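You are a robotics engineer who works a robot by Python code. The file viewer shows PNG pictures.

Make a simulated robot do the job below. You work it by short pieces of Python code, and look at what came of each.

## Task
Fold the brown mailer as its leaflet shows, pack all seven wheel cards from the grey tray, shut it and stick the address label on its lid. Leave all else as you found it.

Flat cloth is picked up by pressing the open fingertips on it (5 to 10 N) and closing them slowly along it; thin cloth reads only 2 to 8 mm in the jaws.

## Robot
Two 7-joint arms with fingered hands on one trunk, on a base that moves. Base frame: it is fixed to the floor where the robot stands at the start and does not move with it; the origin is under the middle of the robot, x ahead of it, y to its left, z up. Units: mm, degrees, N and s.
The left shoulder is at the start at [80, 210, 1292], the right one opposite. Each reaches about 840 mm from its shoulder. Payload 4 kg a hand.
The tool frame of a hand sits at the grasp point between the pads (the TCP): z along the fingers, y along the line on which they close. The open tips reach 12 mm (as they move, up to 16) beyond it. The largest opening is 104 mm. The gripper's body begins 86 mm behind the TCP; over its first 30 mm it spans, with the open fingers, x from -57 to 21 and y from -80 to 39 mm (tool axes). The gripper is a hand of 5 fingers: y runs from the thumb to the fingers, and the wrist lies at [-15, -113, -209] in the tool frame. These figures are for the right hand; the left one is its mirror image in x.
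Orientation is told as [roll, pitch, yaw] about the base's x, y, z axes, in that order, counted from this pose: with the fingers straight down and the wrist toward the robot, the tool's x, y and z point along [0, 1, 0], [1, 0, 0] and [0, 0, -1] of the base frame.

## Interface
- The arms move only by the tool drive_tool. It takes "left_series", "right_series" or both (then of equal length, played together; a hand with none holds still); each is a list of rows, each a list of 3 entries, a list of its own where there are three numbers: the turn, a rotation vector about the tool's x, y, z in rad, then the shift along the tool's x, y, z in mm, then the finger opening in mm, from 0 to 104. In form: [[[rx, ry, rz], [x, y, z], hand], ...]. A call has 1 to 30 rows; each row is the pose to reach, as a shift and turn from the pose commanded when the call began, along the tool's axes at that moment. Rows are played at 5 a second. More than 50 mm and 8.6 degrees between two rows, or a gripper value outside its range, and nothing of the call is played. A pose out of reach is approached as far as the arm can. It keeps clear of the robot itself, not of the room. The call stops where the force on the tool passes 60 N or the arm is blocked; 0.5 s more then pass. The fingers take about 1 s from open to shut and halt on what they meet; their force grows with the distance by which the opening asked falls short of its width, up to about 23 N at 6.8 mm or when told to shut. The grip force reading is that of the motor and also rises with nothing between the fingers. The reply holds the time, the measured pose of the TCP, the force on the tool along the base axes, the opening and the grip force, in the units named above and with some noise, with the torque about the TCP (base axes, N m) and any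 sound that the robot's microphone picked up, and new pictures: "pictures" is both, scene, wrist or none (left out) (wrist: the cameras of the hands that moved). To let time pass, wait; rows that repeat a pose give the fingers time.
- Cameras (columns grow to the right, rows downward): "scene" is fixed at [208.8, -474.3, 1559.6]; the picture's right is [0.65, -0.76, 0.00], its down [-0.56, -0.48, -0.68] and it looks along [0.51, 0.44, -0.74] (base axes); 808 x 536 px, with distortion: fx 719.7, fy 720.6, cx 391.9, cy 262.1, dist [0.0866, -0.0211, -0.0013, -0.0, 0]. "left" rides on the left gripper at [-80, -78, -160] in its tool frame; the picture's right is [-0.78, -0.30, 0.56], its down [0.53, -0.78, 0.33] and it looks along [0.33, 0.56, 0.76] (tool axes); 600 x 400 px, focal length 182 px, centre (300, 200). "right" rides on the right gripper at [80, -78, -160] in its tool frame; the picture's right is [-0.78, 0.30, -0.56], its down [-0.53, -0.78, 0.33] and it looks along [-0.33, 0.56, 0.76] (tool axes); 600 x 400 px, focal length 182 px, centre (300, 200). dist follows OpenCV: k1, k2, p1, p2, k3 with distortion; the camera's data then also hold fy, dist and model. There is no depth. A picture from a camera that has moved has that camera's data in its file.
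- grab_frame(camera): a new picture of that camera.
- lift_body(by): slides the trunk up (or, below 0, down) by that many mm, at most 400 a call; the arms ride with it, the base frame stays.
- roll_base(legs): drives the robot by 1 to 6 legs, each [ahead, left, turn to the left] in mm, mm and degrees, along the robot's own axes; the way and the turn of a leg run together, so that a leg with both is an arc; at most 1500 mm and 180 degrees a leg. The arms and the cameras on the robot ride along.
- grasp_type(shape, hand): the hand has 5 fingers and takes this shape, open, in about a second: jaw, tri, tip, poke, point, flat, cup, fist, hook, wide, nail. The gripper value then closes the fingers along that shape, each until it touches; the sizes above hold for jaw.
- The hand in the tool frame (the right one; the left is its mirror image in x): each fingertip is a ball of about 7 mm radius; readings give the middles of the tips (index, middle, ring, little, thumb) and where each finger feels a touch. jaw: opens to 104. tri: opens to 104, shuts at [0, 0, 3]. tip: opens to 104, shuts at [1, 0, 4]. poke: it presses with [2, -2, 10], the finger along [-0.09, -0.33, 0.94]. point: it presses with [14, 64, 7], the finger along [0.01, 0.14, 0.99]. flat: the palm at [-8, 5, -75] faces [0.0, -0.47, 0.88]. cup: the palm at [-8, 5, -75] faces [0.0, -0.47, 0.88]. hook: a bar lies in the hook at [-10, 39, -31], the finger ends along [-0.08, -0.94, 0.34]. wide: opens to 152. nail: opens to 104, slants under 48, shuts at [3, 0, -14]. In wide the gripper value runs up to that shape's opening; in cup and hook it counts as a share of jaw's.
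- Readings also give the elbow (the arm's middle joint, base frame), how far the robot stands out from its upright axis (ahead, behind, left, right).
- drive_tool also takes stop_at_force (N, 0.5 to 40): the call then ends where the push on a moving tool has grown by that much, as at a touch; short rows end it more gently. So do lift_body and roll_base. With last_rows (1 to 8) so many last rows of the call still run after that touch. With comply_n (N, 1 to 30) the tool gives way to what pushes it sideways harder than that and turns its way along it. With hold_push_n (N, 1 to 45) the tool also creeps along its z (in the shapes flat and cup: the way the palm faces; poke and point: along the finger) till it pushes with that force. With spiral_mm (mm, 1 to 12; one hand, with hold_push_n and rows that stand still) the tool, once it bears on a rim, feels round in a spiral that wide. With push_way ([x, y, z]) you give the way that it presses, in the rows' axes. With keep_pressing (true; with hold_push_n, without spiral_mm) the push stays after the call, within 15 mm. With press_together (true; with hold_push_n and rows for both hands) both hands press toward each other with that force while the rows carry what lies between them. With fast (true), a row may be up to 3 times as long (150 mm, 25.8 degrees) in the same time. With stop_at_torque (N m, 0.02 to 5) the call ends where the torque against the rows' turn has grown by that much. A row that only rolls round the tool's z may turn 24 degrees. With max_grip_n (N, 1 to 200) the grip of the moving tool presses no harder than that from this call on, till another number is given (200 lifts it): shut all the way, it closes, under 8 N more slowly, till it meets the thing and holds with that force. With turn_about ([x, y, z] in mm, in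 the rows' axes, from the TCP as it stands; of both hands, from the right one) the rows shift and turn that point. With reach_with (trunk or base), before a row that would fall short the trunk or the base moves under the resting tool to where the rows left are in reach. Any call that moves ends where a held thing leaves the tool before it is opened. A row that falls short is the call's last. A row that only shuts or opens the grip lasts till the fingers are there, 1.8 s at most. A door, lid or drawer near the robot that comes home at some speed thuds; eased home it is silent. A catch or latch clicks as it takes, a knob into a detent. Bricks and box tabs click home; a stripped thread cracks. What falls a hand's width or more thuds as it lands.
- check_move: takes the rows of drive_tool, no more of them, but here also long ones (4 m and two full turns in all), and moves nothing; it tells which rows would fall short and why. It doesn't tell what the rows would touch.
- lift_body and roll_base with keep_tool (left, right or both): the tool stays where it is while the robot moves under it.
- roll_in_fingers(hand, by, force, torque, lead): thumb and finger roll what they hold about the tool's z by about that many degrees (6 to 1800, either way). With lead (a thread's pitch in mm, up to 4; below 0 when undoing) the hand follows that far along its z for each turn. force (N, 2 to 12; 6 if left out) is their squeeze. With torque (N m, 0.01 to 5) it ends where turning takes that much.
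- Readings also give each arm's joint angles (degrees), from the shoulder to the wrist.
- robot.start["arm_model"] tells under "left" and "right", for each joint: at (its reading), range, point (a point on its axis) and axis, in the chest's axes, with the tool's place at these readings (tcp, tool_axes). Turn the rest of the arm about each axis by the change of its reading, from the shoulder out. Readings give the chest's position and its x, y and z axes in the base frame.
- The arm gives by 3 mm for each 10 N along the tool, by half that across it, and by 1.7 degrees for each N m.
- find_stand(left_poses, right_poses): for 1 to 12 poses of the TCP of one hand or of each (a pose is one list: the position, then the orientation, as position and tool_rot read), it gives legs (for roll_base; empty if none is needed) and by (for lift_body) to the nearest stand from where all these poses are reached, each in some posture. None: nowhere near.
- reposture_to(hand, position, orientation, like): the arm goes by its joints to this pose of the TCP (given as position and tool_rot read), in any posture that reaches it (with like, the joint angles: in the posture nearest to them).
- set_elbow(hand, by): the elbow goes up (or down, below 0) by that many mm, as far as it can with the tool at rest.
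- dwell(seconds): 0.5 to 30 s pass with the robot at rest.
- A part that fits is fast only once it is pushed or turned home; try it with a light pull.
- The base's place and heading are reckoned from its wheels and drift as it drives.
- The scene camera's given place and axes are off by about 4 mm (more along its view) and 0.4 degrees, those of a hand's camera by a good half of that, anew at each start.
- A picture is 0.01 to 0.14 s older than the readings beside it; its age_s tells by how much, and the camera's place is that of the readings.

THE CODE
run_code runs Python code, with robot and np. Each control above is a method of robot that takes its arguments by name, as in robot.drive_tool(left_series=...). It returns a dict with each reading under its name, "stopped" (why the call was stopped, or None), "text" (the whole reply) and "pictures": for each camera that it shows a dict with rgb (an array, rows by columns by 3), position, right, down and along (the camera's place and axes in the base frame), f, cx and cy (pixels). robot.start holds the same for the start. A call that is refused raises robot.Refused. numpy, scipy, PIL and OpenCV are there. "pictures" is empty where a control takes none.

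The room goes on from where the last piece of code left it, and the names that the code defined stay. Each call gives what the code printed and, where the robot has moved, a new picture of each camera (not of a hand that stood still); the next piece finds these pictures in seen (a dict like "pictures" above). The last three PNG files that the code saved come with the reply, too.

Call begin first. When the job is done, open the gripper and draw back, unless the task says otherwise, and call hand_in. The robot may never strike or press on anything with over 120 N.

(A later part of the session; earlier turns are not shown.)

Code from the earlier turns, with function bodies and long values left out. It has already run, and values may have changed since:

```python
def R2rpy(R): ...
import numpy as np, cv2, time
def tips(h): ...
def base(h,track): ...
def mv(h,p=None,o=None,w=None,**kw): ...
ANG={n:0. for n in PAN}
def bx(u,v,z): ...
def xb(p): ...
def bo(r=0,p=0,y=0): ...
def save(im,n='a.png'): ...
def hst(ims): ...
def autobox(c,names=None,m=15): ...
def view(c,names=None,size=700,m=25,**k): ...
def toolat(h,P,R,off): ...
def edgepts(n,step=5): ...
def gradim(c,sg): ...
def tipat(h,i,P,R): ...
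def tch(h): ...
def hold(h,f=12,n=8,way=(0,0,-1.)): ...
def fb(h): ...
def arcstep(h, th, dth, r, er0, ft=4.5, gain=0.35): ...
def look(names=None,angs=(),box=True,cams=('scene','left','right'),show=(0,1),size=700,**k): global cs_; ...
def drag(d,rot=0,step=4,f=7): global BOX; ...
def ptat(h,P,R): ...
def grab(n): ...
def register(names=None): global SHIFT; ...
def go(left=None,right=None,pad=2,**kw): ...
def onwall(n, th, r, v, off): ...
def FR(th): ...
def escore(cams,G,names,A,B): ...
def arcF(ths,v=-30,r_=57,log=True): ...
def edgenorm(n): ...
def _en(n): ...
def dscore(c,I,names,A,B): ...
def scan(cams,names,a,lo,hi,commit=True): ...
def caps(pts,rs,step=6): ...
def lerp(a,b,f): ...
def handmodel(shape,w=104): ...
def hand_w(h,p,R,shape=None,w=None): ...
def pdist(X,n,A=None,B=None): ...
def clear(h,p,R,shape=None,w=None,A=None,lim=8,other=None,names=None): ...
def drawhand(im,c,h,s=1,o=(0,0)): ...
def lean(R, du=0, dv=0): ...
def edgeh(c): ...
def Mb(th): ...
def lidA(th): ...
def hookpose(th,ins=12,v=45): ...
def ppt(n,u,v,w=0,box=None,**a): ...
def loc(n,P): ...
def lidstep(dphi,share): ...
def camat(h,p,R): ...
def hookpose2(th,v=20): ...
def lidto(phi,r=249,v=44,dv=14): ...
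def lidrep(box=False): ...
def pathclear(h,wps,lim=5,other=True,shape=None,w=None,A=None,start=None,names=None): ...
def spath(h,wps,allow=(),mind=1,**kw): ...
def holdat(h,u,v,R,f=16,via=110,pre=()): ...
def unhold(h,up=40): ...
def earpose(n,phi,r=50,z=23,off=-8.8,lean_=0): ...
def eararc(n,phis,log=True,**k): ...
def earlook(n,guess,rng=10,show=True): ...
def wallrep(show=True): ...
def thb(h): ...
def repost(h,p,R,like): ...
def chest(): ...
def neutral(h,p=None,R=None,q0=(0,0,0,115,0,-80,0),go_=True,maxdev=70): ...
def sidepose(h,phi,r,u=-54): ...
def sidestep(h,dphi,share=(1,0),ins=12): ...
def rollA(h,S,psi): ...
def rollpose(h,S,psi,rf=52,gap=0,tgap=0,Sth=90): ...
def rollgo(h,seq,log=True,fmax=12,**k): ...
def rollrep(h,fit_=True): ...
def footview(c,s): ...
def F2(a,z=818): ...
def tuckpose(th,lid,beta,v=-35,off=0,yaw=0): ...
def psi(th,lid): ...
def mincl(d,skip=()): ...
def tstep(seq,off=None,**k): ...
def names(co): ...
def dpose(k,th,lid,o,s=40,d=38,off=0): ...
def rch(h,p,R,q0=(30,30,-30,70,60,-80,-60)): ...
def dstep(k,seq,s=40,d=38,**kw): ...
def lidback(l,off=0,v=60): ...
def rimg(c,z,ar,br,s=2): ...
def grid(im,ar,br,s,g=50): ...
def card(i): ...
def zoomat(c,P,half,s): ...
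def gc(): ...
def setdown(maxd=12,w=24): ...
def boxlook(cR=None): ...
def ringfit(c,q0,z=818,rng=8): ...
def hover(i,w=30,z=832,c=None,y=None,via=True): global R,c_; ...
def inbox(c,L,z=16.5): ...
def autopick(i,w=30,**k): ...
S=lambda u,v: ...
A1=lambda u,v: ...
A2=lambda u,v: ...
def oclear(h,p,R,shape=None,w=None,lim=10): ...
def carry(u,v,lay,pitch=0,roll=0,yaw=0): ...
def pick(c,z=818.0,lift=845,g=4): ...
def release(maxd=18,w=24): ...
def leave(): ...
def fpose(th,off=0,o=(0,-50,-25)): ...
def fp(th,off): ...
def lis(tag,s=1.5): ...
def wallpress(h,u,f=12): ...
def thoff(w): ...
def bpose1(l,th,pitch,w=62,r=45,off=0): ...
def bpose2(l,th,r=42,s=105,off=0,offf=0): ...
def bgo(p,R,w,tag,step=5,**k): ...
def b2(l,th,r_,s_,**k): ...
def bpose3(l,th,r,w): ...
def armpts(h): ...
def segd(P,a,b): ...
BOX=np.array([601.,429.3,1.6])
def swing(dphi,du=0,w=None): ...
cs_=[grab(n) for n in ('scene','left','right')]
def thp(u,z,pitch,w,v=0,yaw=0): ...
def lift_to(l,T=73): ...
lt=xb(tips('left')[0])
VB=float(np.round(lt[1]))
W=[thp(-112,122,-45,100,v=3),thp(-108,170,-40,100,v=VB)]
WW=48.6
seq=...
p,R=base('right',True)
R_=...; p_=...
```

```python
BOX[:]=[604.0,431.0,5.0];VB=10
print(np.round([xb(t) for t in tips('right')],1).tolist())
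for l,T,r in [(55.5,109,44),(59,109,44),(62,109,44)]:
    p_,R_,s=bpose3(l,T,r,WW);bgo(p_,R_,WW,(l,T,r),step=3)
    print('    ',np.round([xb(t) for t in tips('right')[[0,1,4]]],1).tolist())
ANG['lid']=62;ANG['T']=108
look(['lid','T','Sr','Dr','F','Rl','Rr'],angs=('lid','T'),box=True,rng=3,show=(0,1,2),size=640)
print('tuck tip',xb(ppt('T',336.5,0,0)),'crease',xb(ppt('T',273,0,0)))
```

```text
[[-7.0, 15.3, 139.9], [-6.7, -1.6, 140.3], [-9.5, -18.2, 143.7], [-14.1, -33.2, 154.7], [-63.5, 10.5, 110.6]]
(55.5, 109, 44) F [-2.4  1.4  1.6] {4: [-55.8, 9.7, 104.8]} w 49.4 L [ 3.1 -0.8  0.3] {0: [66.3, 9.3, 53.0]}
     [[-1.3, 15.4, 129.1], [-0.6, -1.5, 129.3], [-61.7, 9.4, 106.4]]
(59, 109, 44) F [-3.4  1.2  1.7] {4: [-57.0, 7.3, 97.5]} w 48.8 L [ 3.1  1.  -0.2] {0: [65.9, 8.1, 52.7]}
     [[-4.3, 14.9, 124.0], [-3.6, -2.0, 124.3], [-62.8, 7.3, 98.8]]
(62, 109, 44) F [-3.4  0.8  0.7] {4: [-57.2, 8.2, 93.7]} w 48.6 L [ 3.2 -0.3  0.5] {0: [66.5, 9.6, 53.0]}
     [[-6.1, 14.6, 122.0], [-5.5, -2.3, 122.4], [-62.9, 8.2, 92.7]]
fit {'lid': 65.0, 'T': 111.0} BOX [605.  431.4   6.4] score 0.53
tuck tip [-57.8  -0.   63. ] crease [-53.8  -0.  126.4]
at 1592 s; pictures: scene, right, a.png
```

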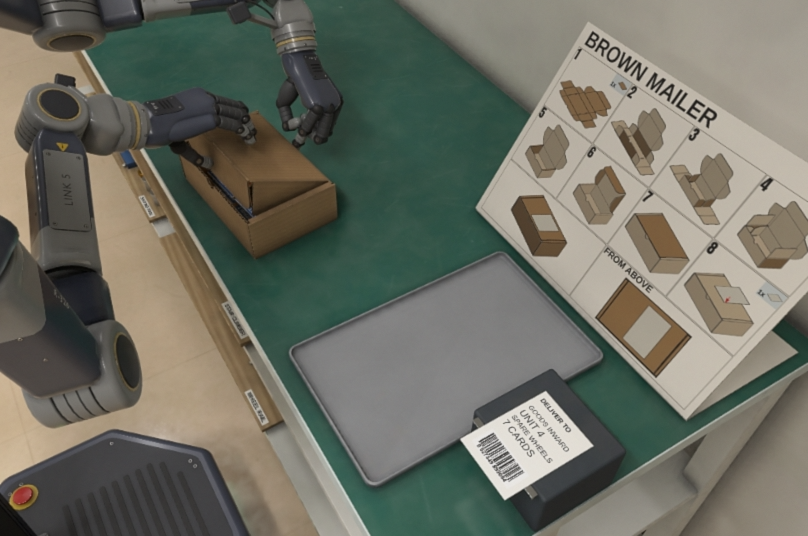

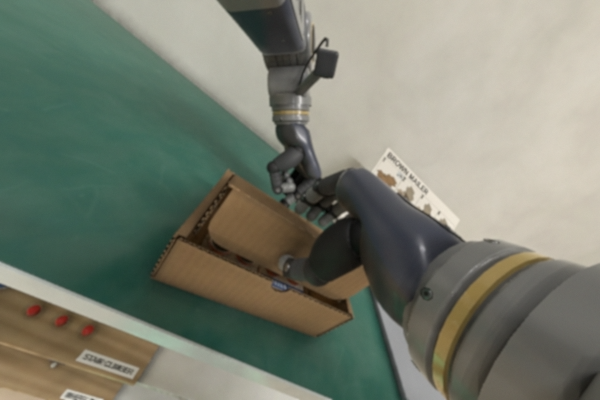

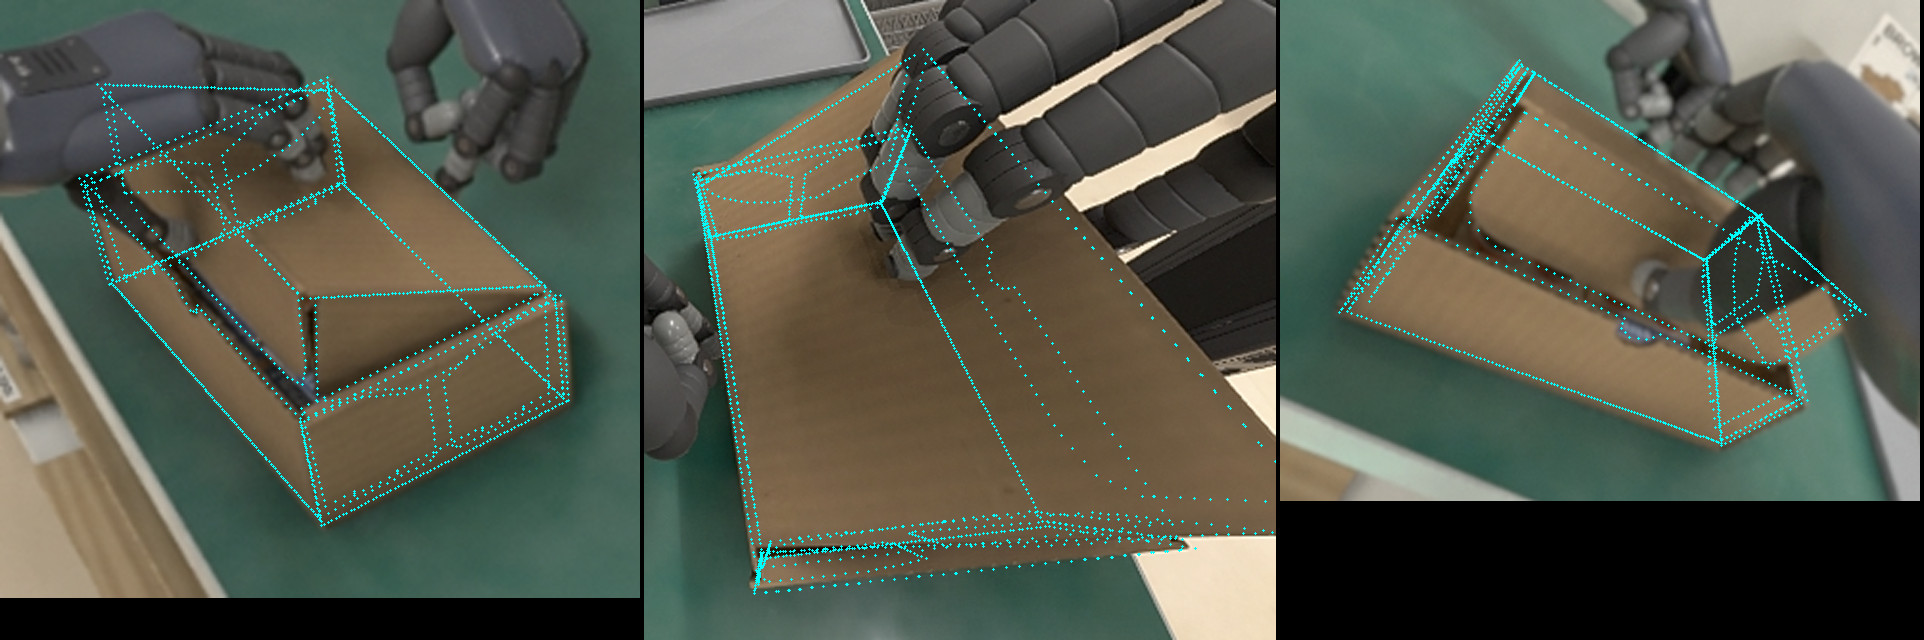

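```python
BOX[:]=[604.0,431.0,6.0];VB=10
for l,T,r in [(65,108,43),(68,107,39),(71,105.5,33)]:
    p_,R_,s=bpose3(l,T,r,WW);bgo(p_,R_,WW,(l,T,r),step=3)
    print('    ',np.round([xb(t) for t in tips('right')[[0,1,4]]],1).tolist())
ANG['lid']=71;ANG['T']=105
look(['lid','T','Sr','Dr','F','Rl','Rr'],angs=('lid','T'),box=False,rng=2,show=(),size=640)
print('tuck tip',xb(ppt('T',336.5,0,0)),'crease',xb(ppt('T',273,0,0)))
save(hst([zoomat(cs_[0],bx(-30,-20,70),100,4),zoomat(cs_[2],bx(-60,0,70),130,3)]))
save(hst([view(cs_[i],size=640) for i in (0,1,2)]),'b.png')
```

```text
(65, 108, 43) F [-2.7  1.6  1.2] {4: [-58.3, 8.9, 86.5]} w 48.6 L [ 3.5 -0.1 -0.5] {0: [67.0, 9.1, 53.9]}
     [[-8.1, 15.2, 117.1], [-7.5, -1.7, 117.5], [-63.9, 9.7, 86.4]]
(68, 107, 39) F [-2.4  1.1  1. ] {4: [-60.5, 9.2, 82.6]} w 48.9 L [ 3.4 -0.7  0.2] {0: [66.9, 8.7, 53.3]}
     [[-9.0, 15.0, 111.4], [-8.3, -1.9, 111.7], [-66.2, 9.6, 83.0]]
(71, 105.5, 33) F [-2.1 -0.5  2.6] {0: [-12.1, 15.6, 101.6], 1: [-7.9, -4.1, 100.7], 4: [-62.7, 9.3, 82.9]} w 49.6 L [ 2.8 -0.8 -0.2] {0: [67.1, 9.2, 53.4]}
     [[-8.9, 15.6, 107.5], [-8.5, -1.3, 107.6], [-68.6, 9.8, 82.6]]
fit {'lid': 65.2, 'T': 104.1} BOX [604. 431.   6.] score 0.48
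tuck tip [-65.4   0.   63.7] crease [-53.9  -0.  126.1]
at 1596 s; pictures: scene, right, a.png, b.png
```

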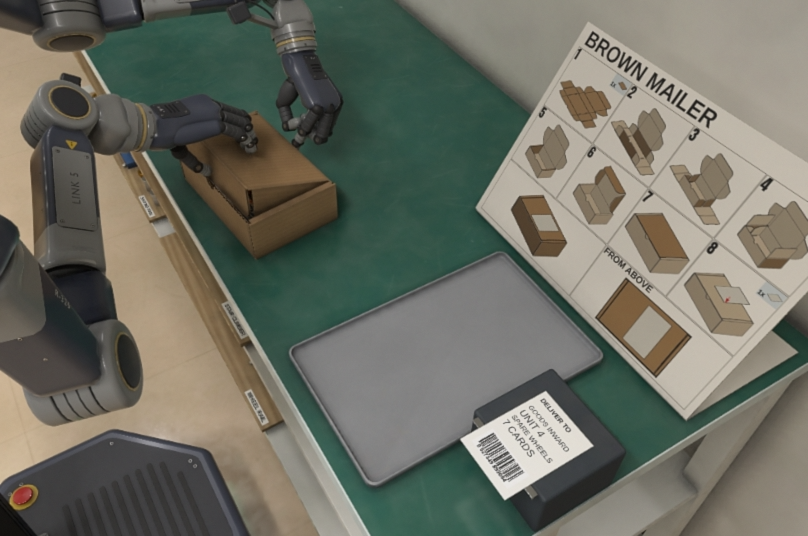

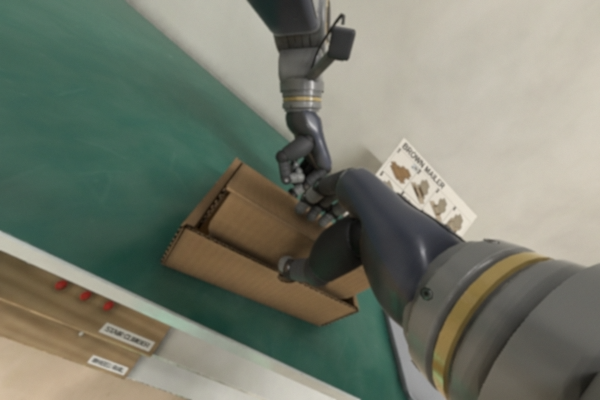

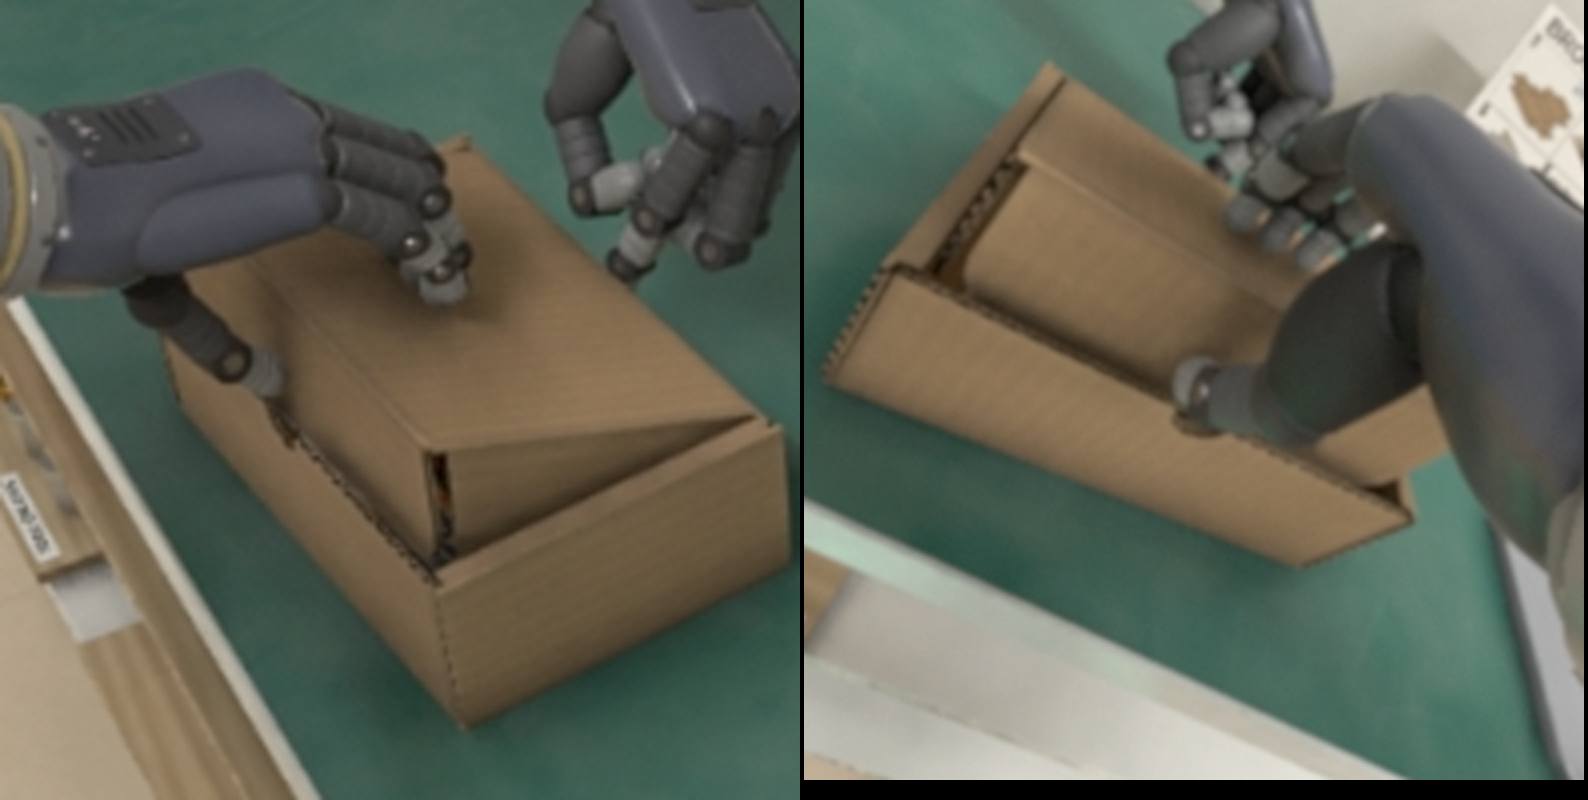

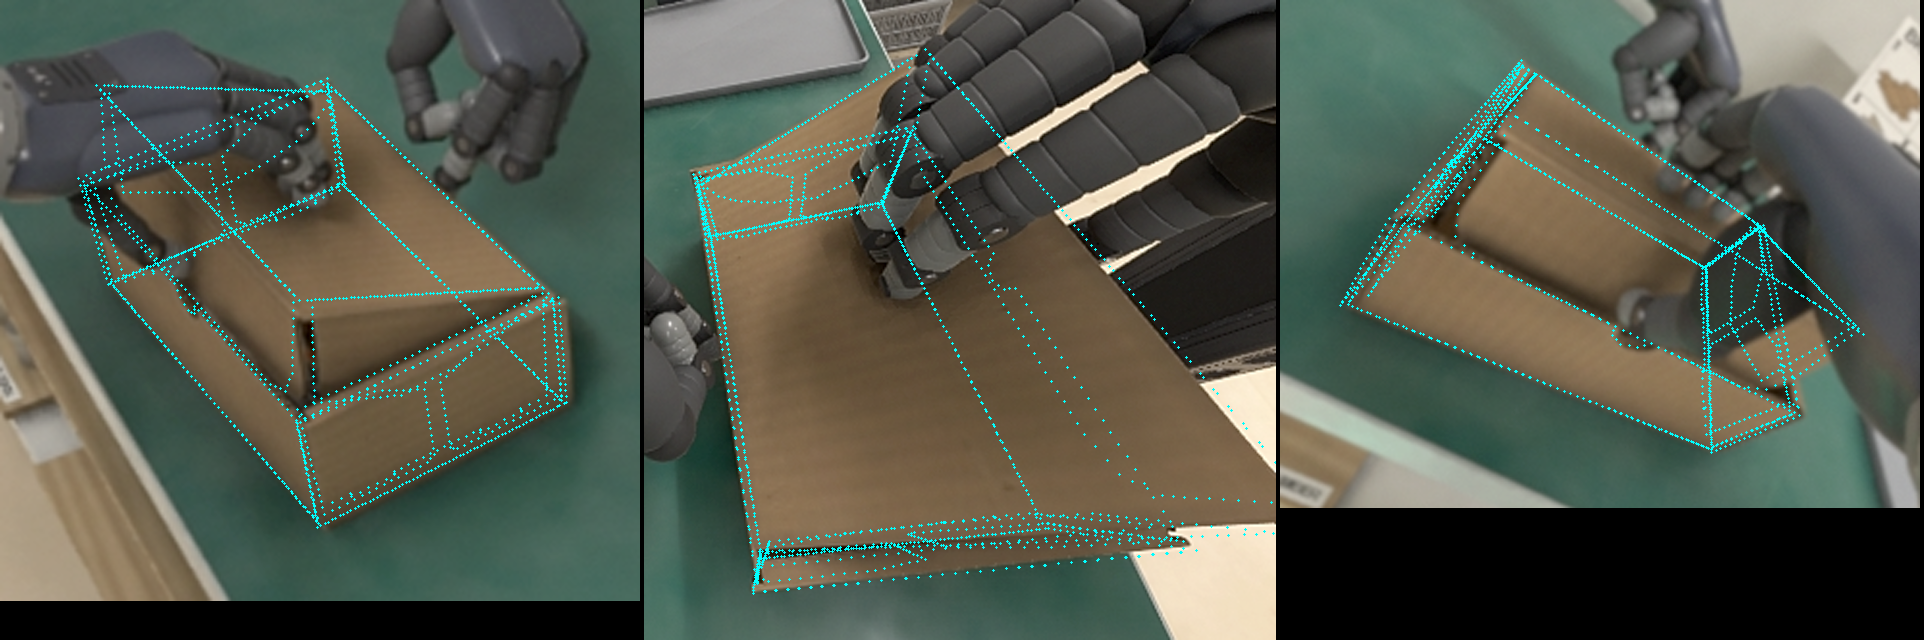

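```python
ANG['lid']=70;ANG['T']=105
for l,T,r in [(74,103,27),(77,101,20),(80,98,13)]:
    p_,R_,s=bpose3(l,T,r,WW);print(np.round(xb(p_+R_@thoff(WW)),1),np.round(R2rpy(R_),1));bgo(p_,R_,WW,(l,T,r),step=3)
    print('    ',np.round([xb(t) for t in tips('right')[[0,1,4]]],1).tolist())
ANG['lid']=79;ANG['T']=98
look(box=False,show=())
save(hst([zoomat(cs_[0],bx(-30,-20,70),100,4),zoomat(cs_[2],bx(-60,0,70),130,3)]))
save(hst([view(cs_[i],size=640) for i in (0,1,2)]),'b.png')
```

```text
[-70.3  10.   79.9] [  0.  -19.8   6. ]
(74, 103, 27) F [-2.7 -0.3  3.9] {1: [-6.6, -4.6, 96.0], 4: [-63.8, 8.2, 81.2]} w 49.1 L [ 2.5 -0.   0.4] {0: [67.0, 8.7, 53.6]}
     [[-9.5, 14.6, 102.5], [-8.0, -2.7, 103.3], [-69.4, 8.3, 81.7]]
[-71.3  10.   79.9] [  0.  -15.5   6. ]
(77, 101, 20) F [-4.  -1.7  3.2] {1: [-7.7, -1.8, 92.1], 4: [-63.1, 10.0, 83.5]} w 47.8 L [3.2 0.2 0. ] {0: [66.3, 6.0, 50.3]}
     [[-8.9, 15.6, 99.6], [-8.3, -1.9, 100.5], [-70.1, 9.4, 82.9]]
[-72.5  10.   79.9] [  0.  -11.5   6. ]
(80, 98, 13) F [-3.6 -0.4  5.1] {1: [-8.0, -0.8, 88.9], 4: [-65.6, 9.9, 83.0]} w 48.0 L [ 2.3 -0.3 -0.1] {0: [65.9, 7.8, 50.8]}
     [[-8.8, 16.0, 95.2], [-8.1, -1.5, 96.2], [-71.0, 9.6, 82.9]]
at 1600 s; pictures: scene, right, a.png, b.png
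```

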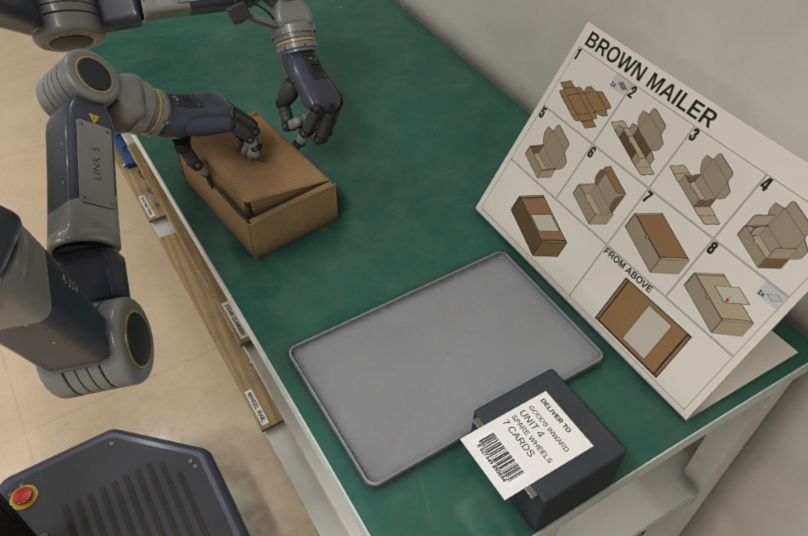

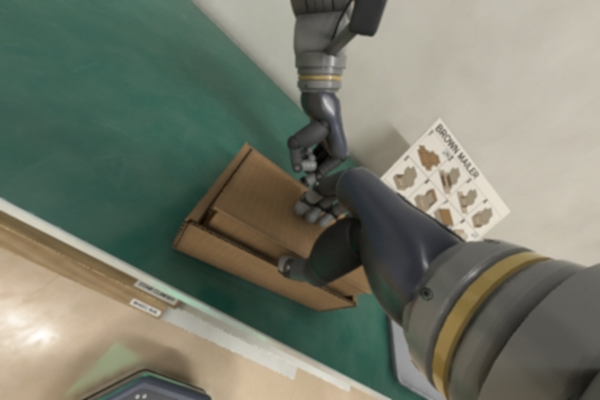

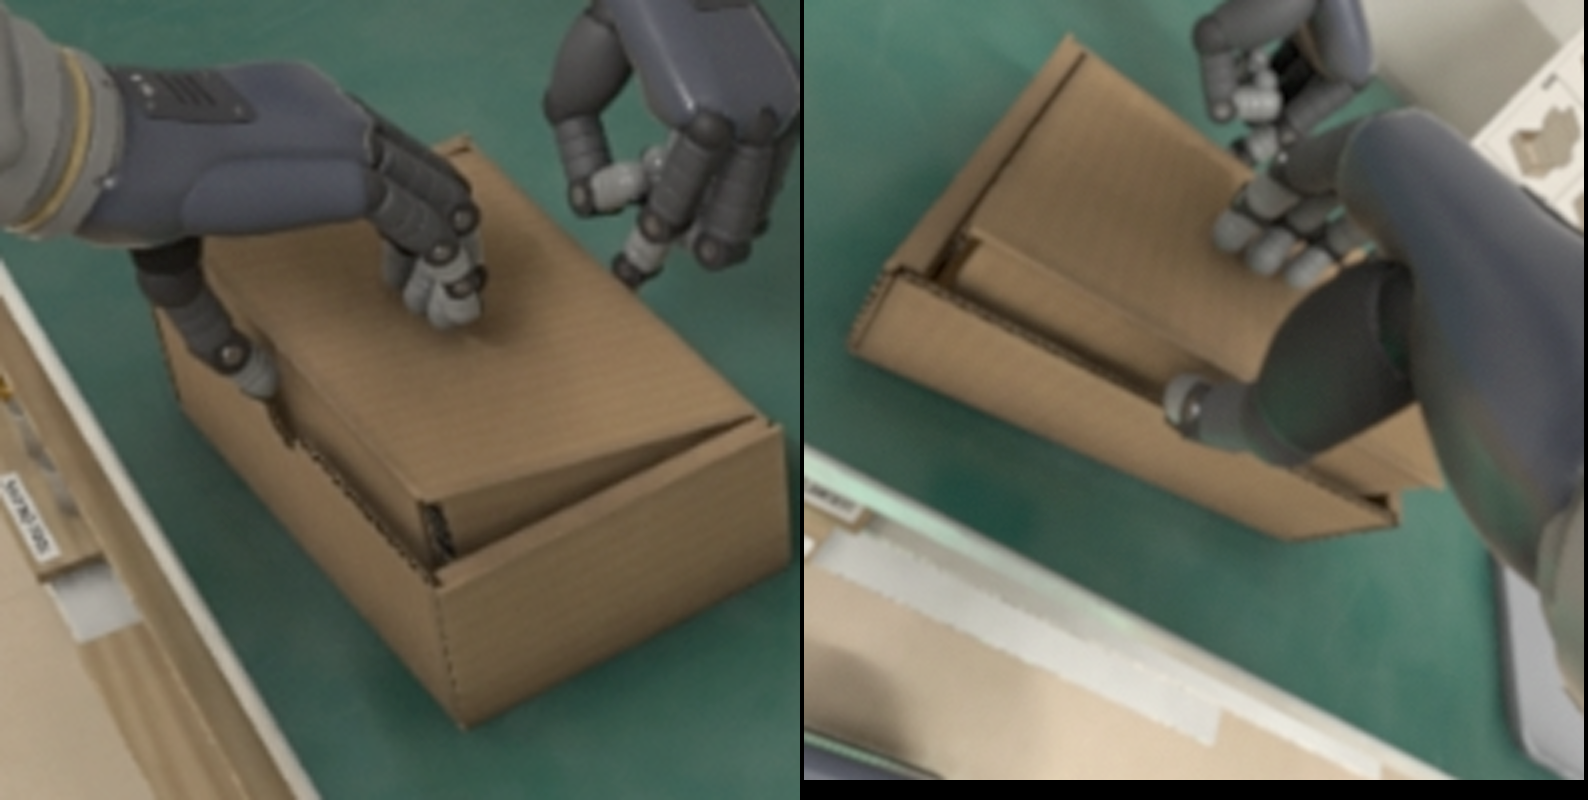

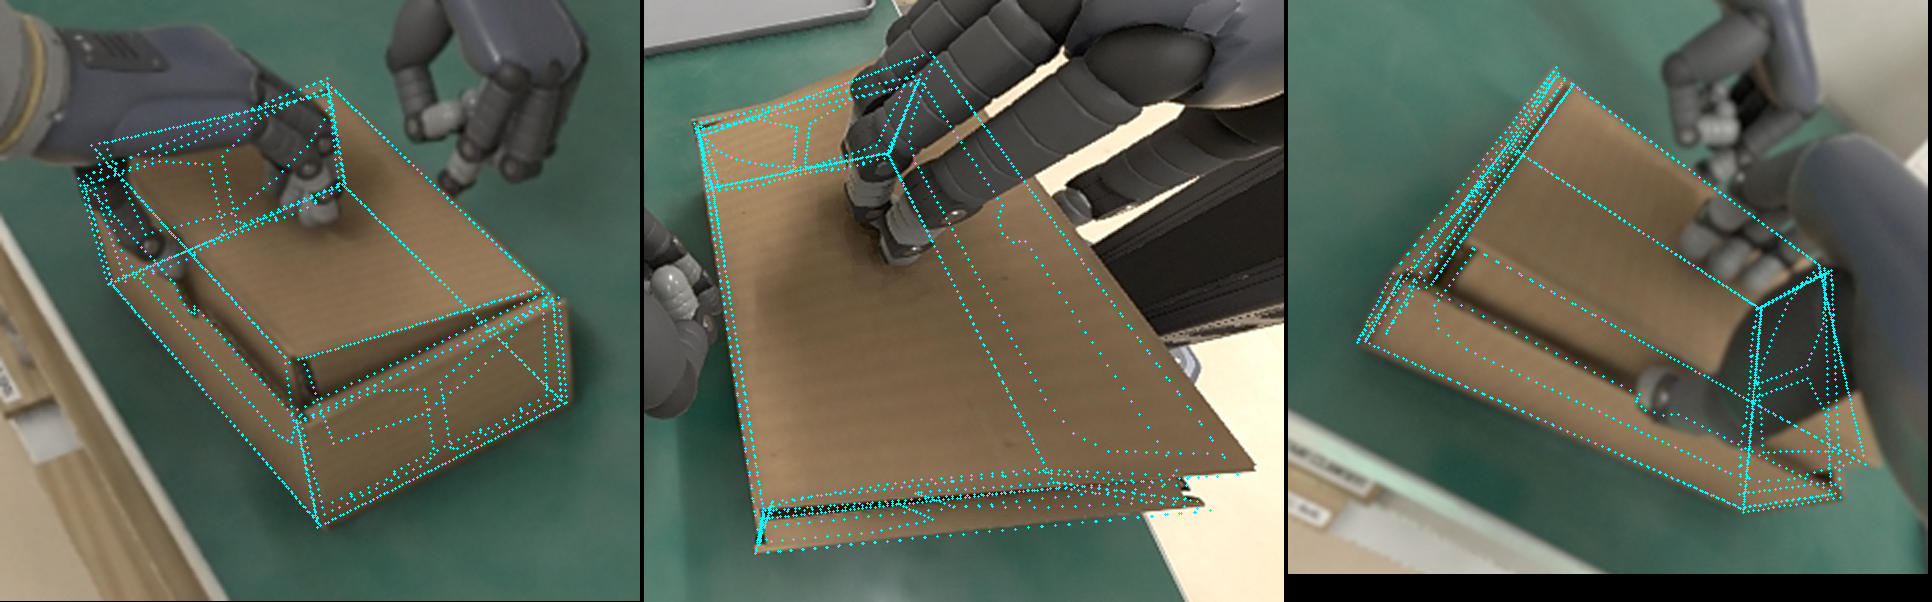

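```python
def fgo(u,z,pitch,tag='',**k):
    R=bo(0,pitch,0);off=np.array([0,lerp((6,7,4),(6,59,3),WW/104)[1],3.5])
    p=toolat('right',bx(u,VB,z),R,off);r=bgo(p,R,WW,(u,z,pitch),step=2,**k)
    print('    ',np.round([xb(t) for t in tips('right')[[0,1,4]]],1).tolist());return r
fgo(-11,89,-7);fgo(-13,85,-3);fgo(-14,81,1)
look(box=False,show=())
save(hst([zoomat(cs_[0],bx(-30,-20,70),100,4),zoomat(cs_[2],bx(-60,0,70),130,3)]))
```

```text
(-11, 89, -7) F [-4.3 -0.5  5.5] {1: [-9.6, -2.0, 83.2], 4: [-69.0, 8.7, 83.5]} w 48.4 L [ 4.1 -0.5 -1.8] {0: [66.9, 8.2, 50.7]}
     [[-10.6, 14.7, 91.1], [-9.8, -3.0, 92.0], [-73.6, 8.5, 83.5]]
(-13, 85, -3) F [-3.5  0.8  5.2] {0: [-7.6, 20.8, 80.7], 1: [-10.7, -0.1, 80.6], 4: [-69.6, 9.7, 85.5]} w 48.9 L [ 4.3 -2.8 -1.1] {0: [67.1, 9.0, 50.5]}
     [[-10.7, 15.8, 88.5], [-9.2, -0.9, 89.1], [-74.3, 10.0, 84.8]]
(-14, 81, 1) F [-0.4  0.7  3. ] {0: [-10.8, 18.1, 75.5], 4: [-72.2, 9.2, 78.5]} w 45.2 L [0.2 1.  0.5] {}
     [[-12.1, 14.3, 83.6], [-11.4, -2.5, 83.6], [-71.7, 8.1, 85.3]]
at 1603 s; pictures: scene, right, a.png
```

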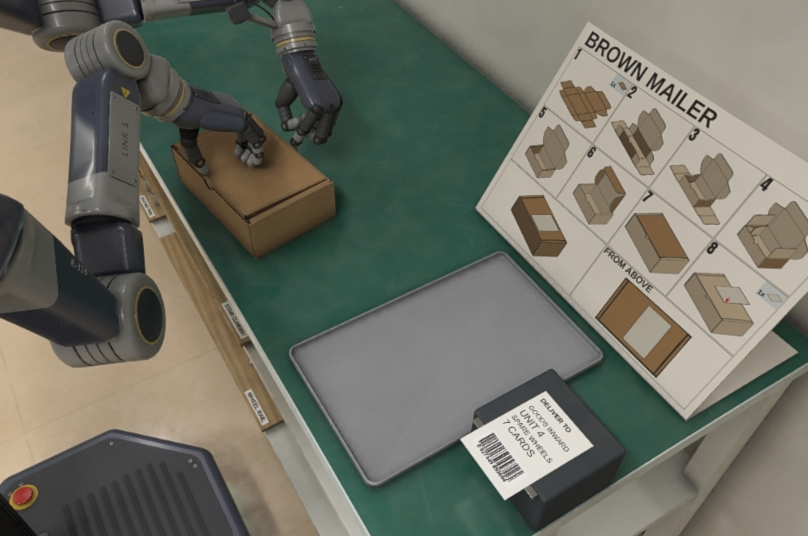

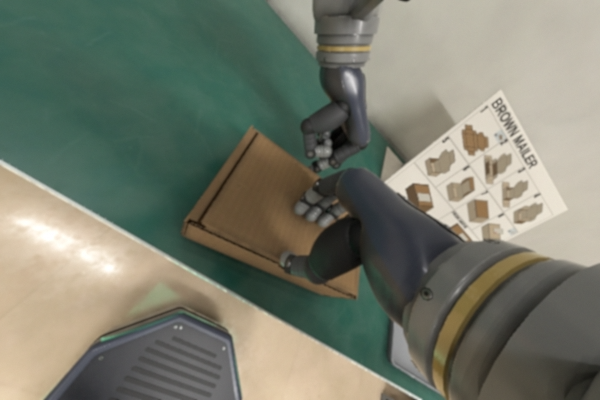

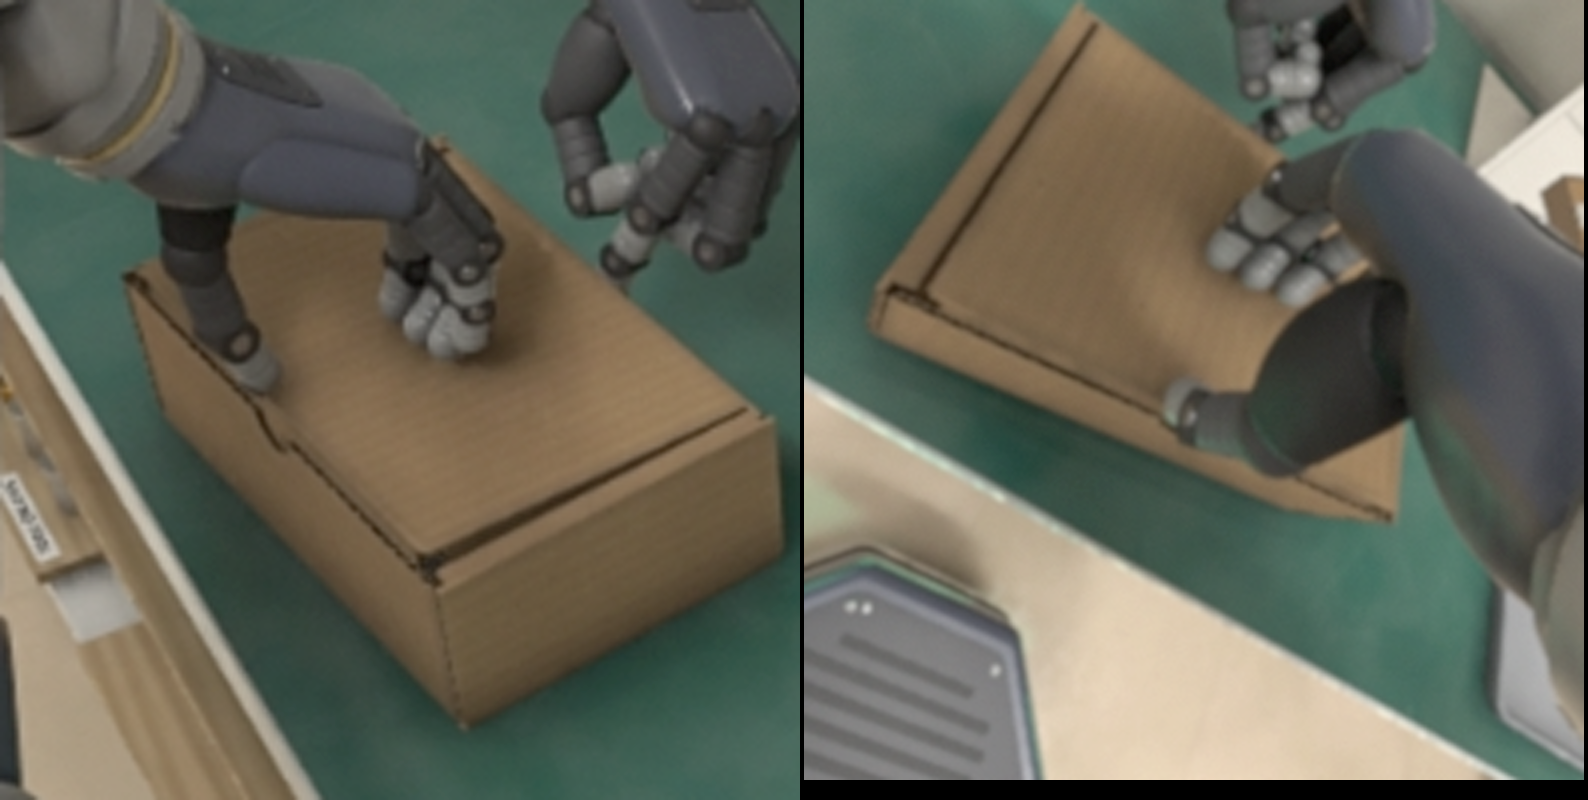

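```python
fgo(-13,79,-1);fgo(-13,77,-2)
r=fgo(-13,75,-3)
print(r['text'][:600] if isinstance(r,dict) else r)
ANG['lid']=89;ANG['T']=91
look(['lid','Sr','F','Rl','Rr','Sl'],box=True,rng=4,show=())
save(hst([zoomat(cs_[0],bx(-30,-20,70),100,4),zoomat(cs_[2],bx(-60,0,70),130,3)]))
save(hst([view(cs_[i],size=640) for i in (0,1,2)]),'b.png')
```

```text
(-13, 79, -1) F [-0.4  0.6  1.9] {0: [-7.2, 19.2, 72.8], 4: [-72.9, 9.1, 73.5]} w 49.9 L [ 0.1 -0.5 -0.3] {}
     [[-10.1, 14.7, 80.7], [-10.9, -2.7, 80.8], [-76.5, 8.7, 80.0]]
(-13, 77, -2) F [ 0.4 -0.2  2. ] {1: [-12.2, 1.5, 70.7], 4: [-72.9, 8.4, 70.5]} w 48.7 L [ 0.   0.3 -0.6] {}
     [[-13.0, 14.6, 79.6], [-12.2, -2.8, 78.6], [-74.8, 8.4, 76.2]]
(-13, 75, -3) F [-1.2 -0.8  5. ] {0: [-8.4, 19.3, 71.1], 1: [-10.8, 2.3, 70.9], 4: [-74.8, 8.1, 70.9]} w 48.9 L [ 0.5 -0.3  0.2] {}
     [[-11.2, 15.7, 79.1], [-11.2, -2.1, 79.3], [-75.5, 8.4, 76.3]]
time: 1607.0
left_position: [787.0, 204.9, 853.3]
left_tool_rot: [-24.4, 2.7, -91.0]
left_contact_force: [0.4, -0.4, 0.2]
left_mean force: [-0.1, 0.1, 0.06]
left_wrist_torque: [0.0, 0.0, -0.01]
left_gripper_width: 0.1
left_finger_force: 0.0
left_shape: poke
left_fingertips: [[-3.0, 0.3, 3.2], [8.9, -3.1, -47.2], [24.9, -6.5, -55.3], [37.0, -7.3, -60.8], [-6.2, -2.8, -41.0]]
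left_joint angles: [26.8, 55.3, -54.9, 45.5, 83.2, -89.5, -56.2]
left_elbow: [628.2, 458.2, 1049.7]
right_position: [671.9, 230.7, 881.3]
right_tool_rot: [0.1, -3.2, -12.9]
right_contact_force: [-1.3, -0.5, 5.0]
right_mean 
fit {} BOX [600.7 426.2   8.4] score 0.66
at 1607 s; pictures: scene, right, a.png, b.png
```

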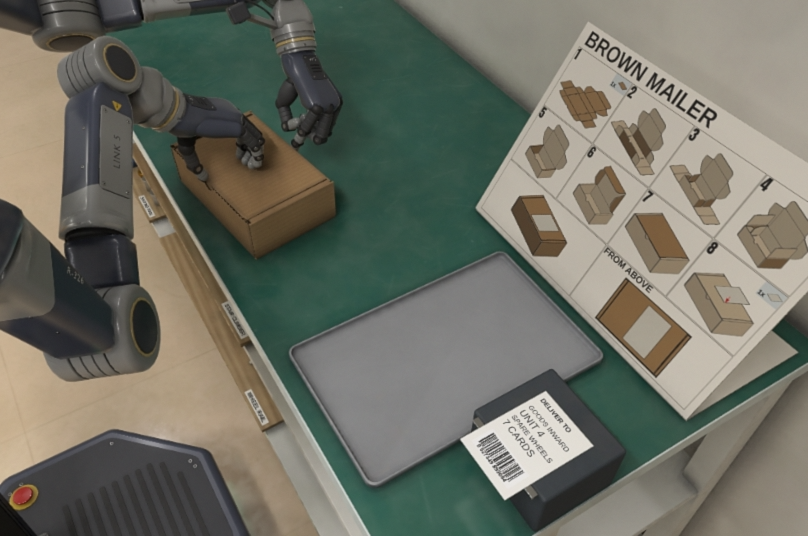

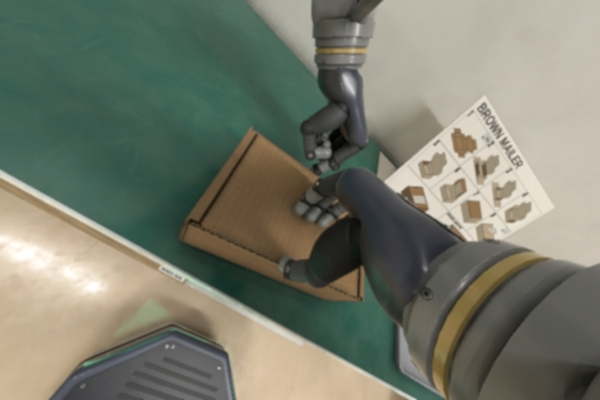

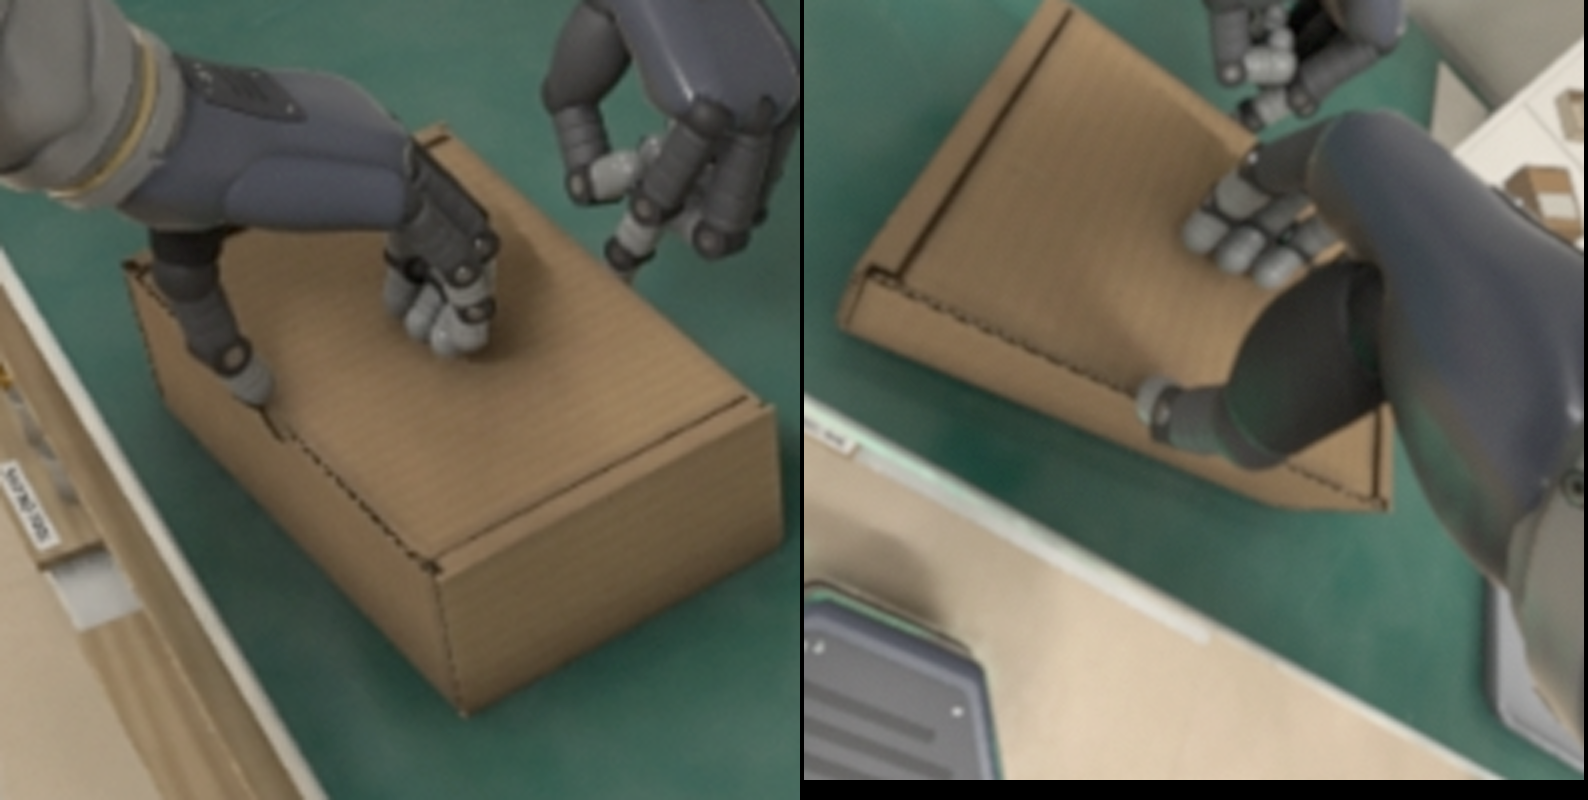

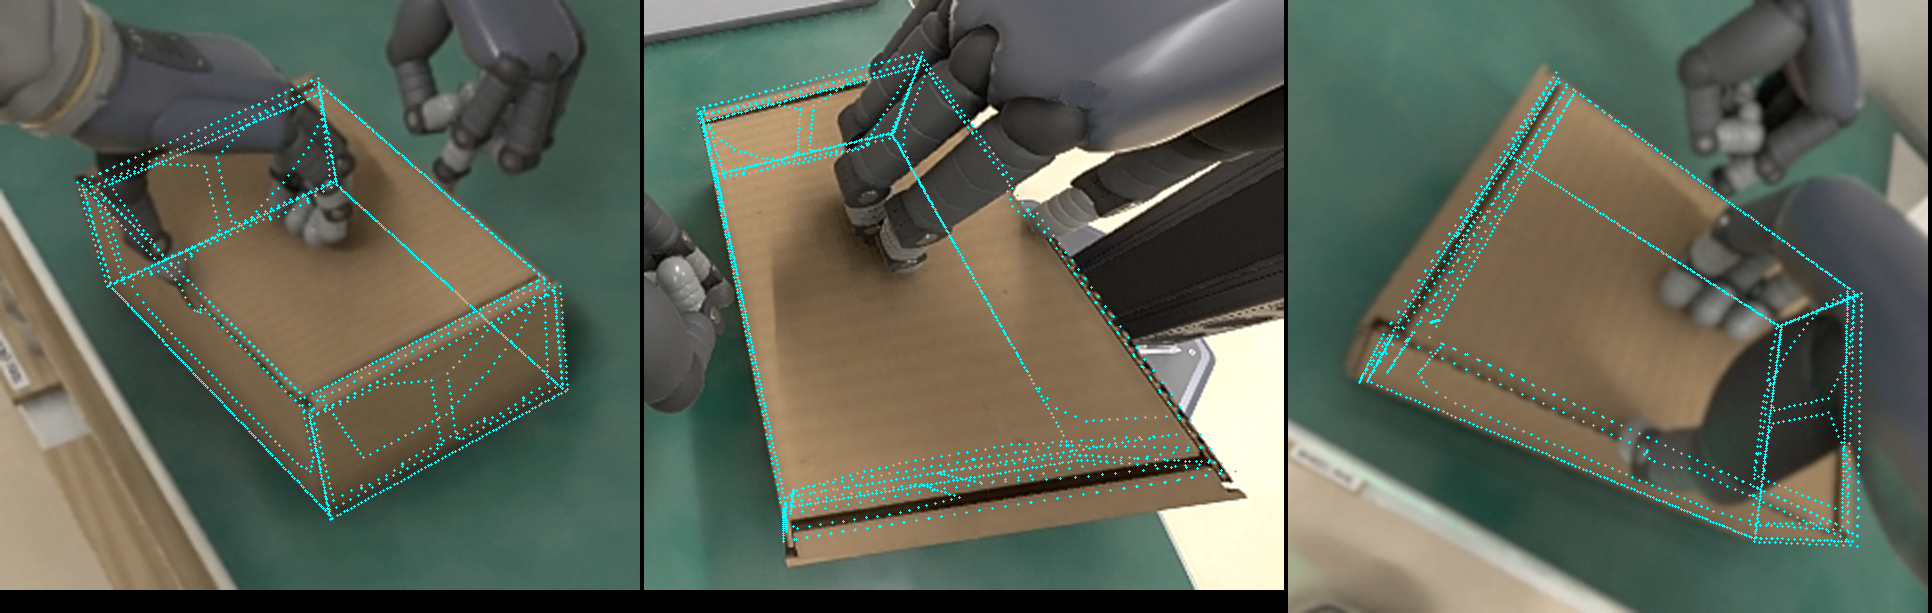

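```python
print([k for k in r.keys()]);print(r['text'][600:])
BOX[:]=[604.0,431.0,6.0]
r=fgo(-13,74,1);print([l for l in r['text'].split('\n') if 'hear' in l or 'sound' in l])
r=fgo(-13,72,3);print([l for l in r['text'].split('\n') if 'hear' in l or 'sound' in l])
for z in (76,80,84,90): fgo(-13,z,3)
BOX[:]=[600.7,429.5,8.4]
look(['lid','Sr','F','Rl','Rr','Sl'],angs=('lid',),box=True,rng=2,show=())
save(hst([zoomat(cs_[0],bx(-30,-20,70),100,4),zoomat(cs_[2],bx(-60,0,70),130,3)]))
save(hst([view(cs_[i],size=640) for i in (0,1,2)]),'b.png')
```

```text
['stopped', 'text', 'time', 'left_position', 'left_tool_rot', 'left_contact_force', 'left_mean force', 'left_wrist_torque', 'left_gripper_width', 'left_finger_force', 'left_shape', 'left_fingertips', 'left_joint angles', 'left_elbow', 'right_position', 'right_tool_rot', 'right_contact_force', 'right_mean force', 'right_wrist_torque', 'right_gripper_width', 'right_finger_force', 'right_shape', 'right_fingertips', 'right_touch', 'right_joint angles', 'right_elbow', "right joints allow a turn about the tool's z of", 'trunk travel left (down, up)', 'robot x, y, heading', 'stands out', 'chest position', 'chest axes', 'pictures']
force: [-0.88, 0.02, 3.95]
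right_wrist_torque: [0.02, 0.04, 0.0]
right_gripper_width: 48.9
right_finger_force: 0.2
right_shape: jaw
right_fingertips: [[6.3, 30.9, 3.9], [-11.5, 30.9, 3.7], [-27.7, 31.9, -0.1], [-42.7, 33.5, -11.8], [-1.0, -33.4, 3.1]]
right_touch: [[9.9, 33.3, 12.1], [-7.1, 30.9, 12.1], -, -, [-1.3, -33.0, 8.6]]
right_joint angles: [-40.9, 25.2, -22.6, 89.5, -23.7, -89.5, 53.1]
right_elbow: [364.1, 43.5, 949.0]
right joints allow a turn about the tool's z of: [80.0, -220.0]
trunk travel left (down, up): [-604.0, 236.0]
robot x, y, heading: [246.7, 233.5, -18.1]
stands out: [626.0, 270.0, 406.0, 300.0]
chest position: [251.3, 234.6, 1229.9]
chest axes: [[0.9481, -0.3179, -0.0022], [0.3179, 0.9481, -0.0008], [0.0023, 0.0, 1.0]]
(-13, 74, 1) F [-0.6  0.5  2.5] {0: [-9.2, 19.2, 69.9]} w 48.6 L [-0.1 -0.   0. ] {}
     [[-11.1, 15.5, 77.4], [-11.0, -2.3, 77.5], [-74.1, 9.1, 79.1]]
[]
(-13, 72, 3) F [-1.3 -0.9  6.7] {0: [-8.6, 19.4, 67.4]} w 48.2 L [-0.2 -1.6  0.3] {}
     [[-10.6, 15.1, 75.9], [-10.6, -2.7, 76.0], [-73.5, 8.9, 79.3]]
[]
(-13, 76, 3) F [ 0.5 -0.3  0.6] {} w 48.2 L [0.2 0.  0.9] {}
     [[-11.6, 15.2, 77.4], [-11.5, -2.6, 77.6], [-74.5, 8.9, 81.4]]
(-13, 80, 3) F [ 0.4 -0.  -0.8] {} w 48.0 L [ 0.8  0.1 -0.6] {}
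     [[-9.9, 14.5, 81.5], [-9.9, -3.3, 81.6], [-72.8, 8.3, 85.3]]
(-13, 84, 3) F [-0.  -0.3 -0.5] {} w 48.0 L [-0.2 -0.4 -0.8] {}
     [[-10.8, 15.4, 84.3], [-10.8, -2.4, 84.4], [-73.7, 9.0, 88.1]]
(-13, 90, 3) F [0.4 0.6 0.2] {} w 48.0 L [ 0.2 -0.1  0. ] {}
     [[-10.7, 15.8, 91.2], [-10.7, -2.0, 91.4], [-73.6, 9.5, 95.2]]
fit {'lid': 92.4} BOX [600.5 427.6   8.3] score 0.65
at 1613 s; pictures: scene, right, a.png, b.png
```

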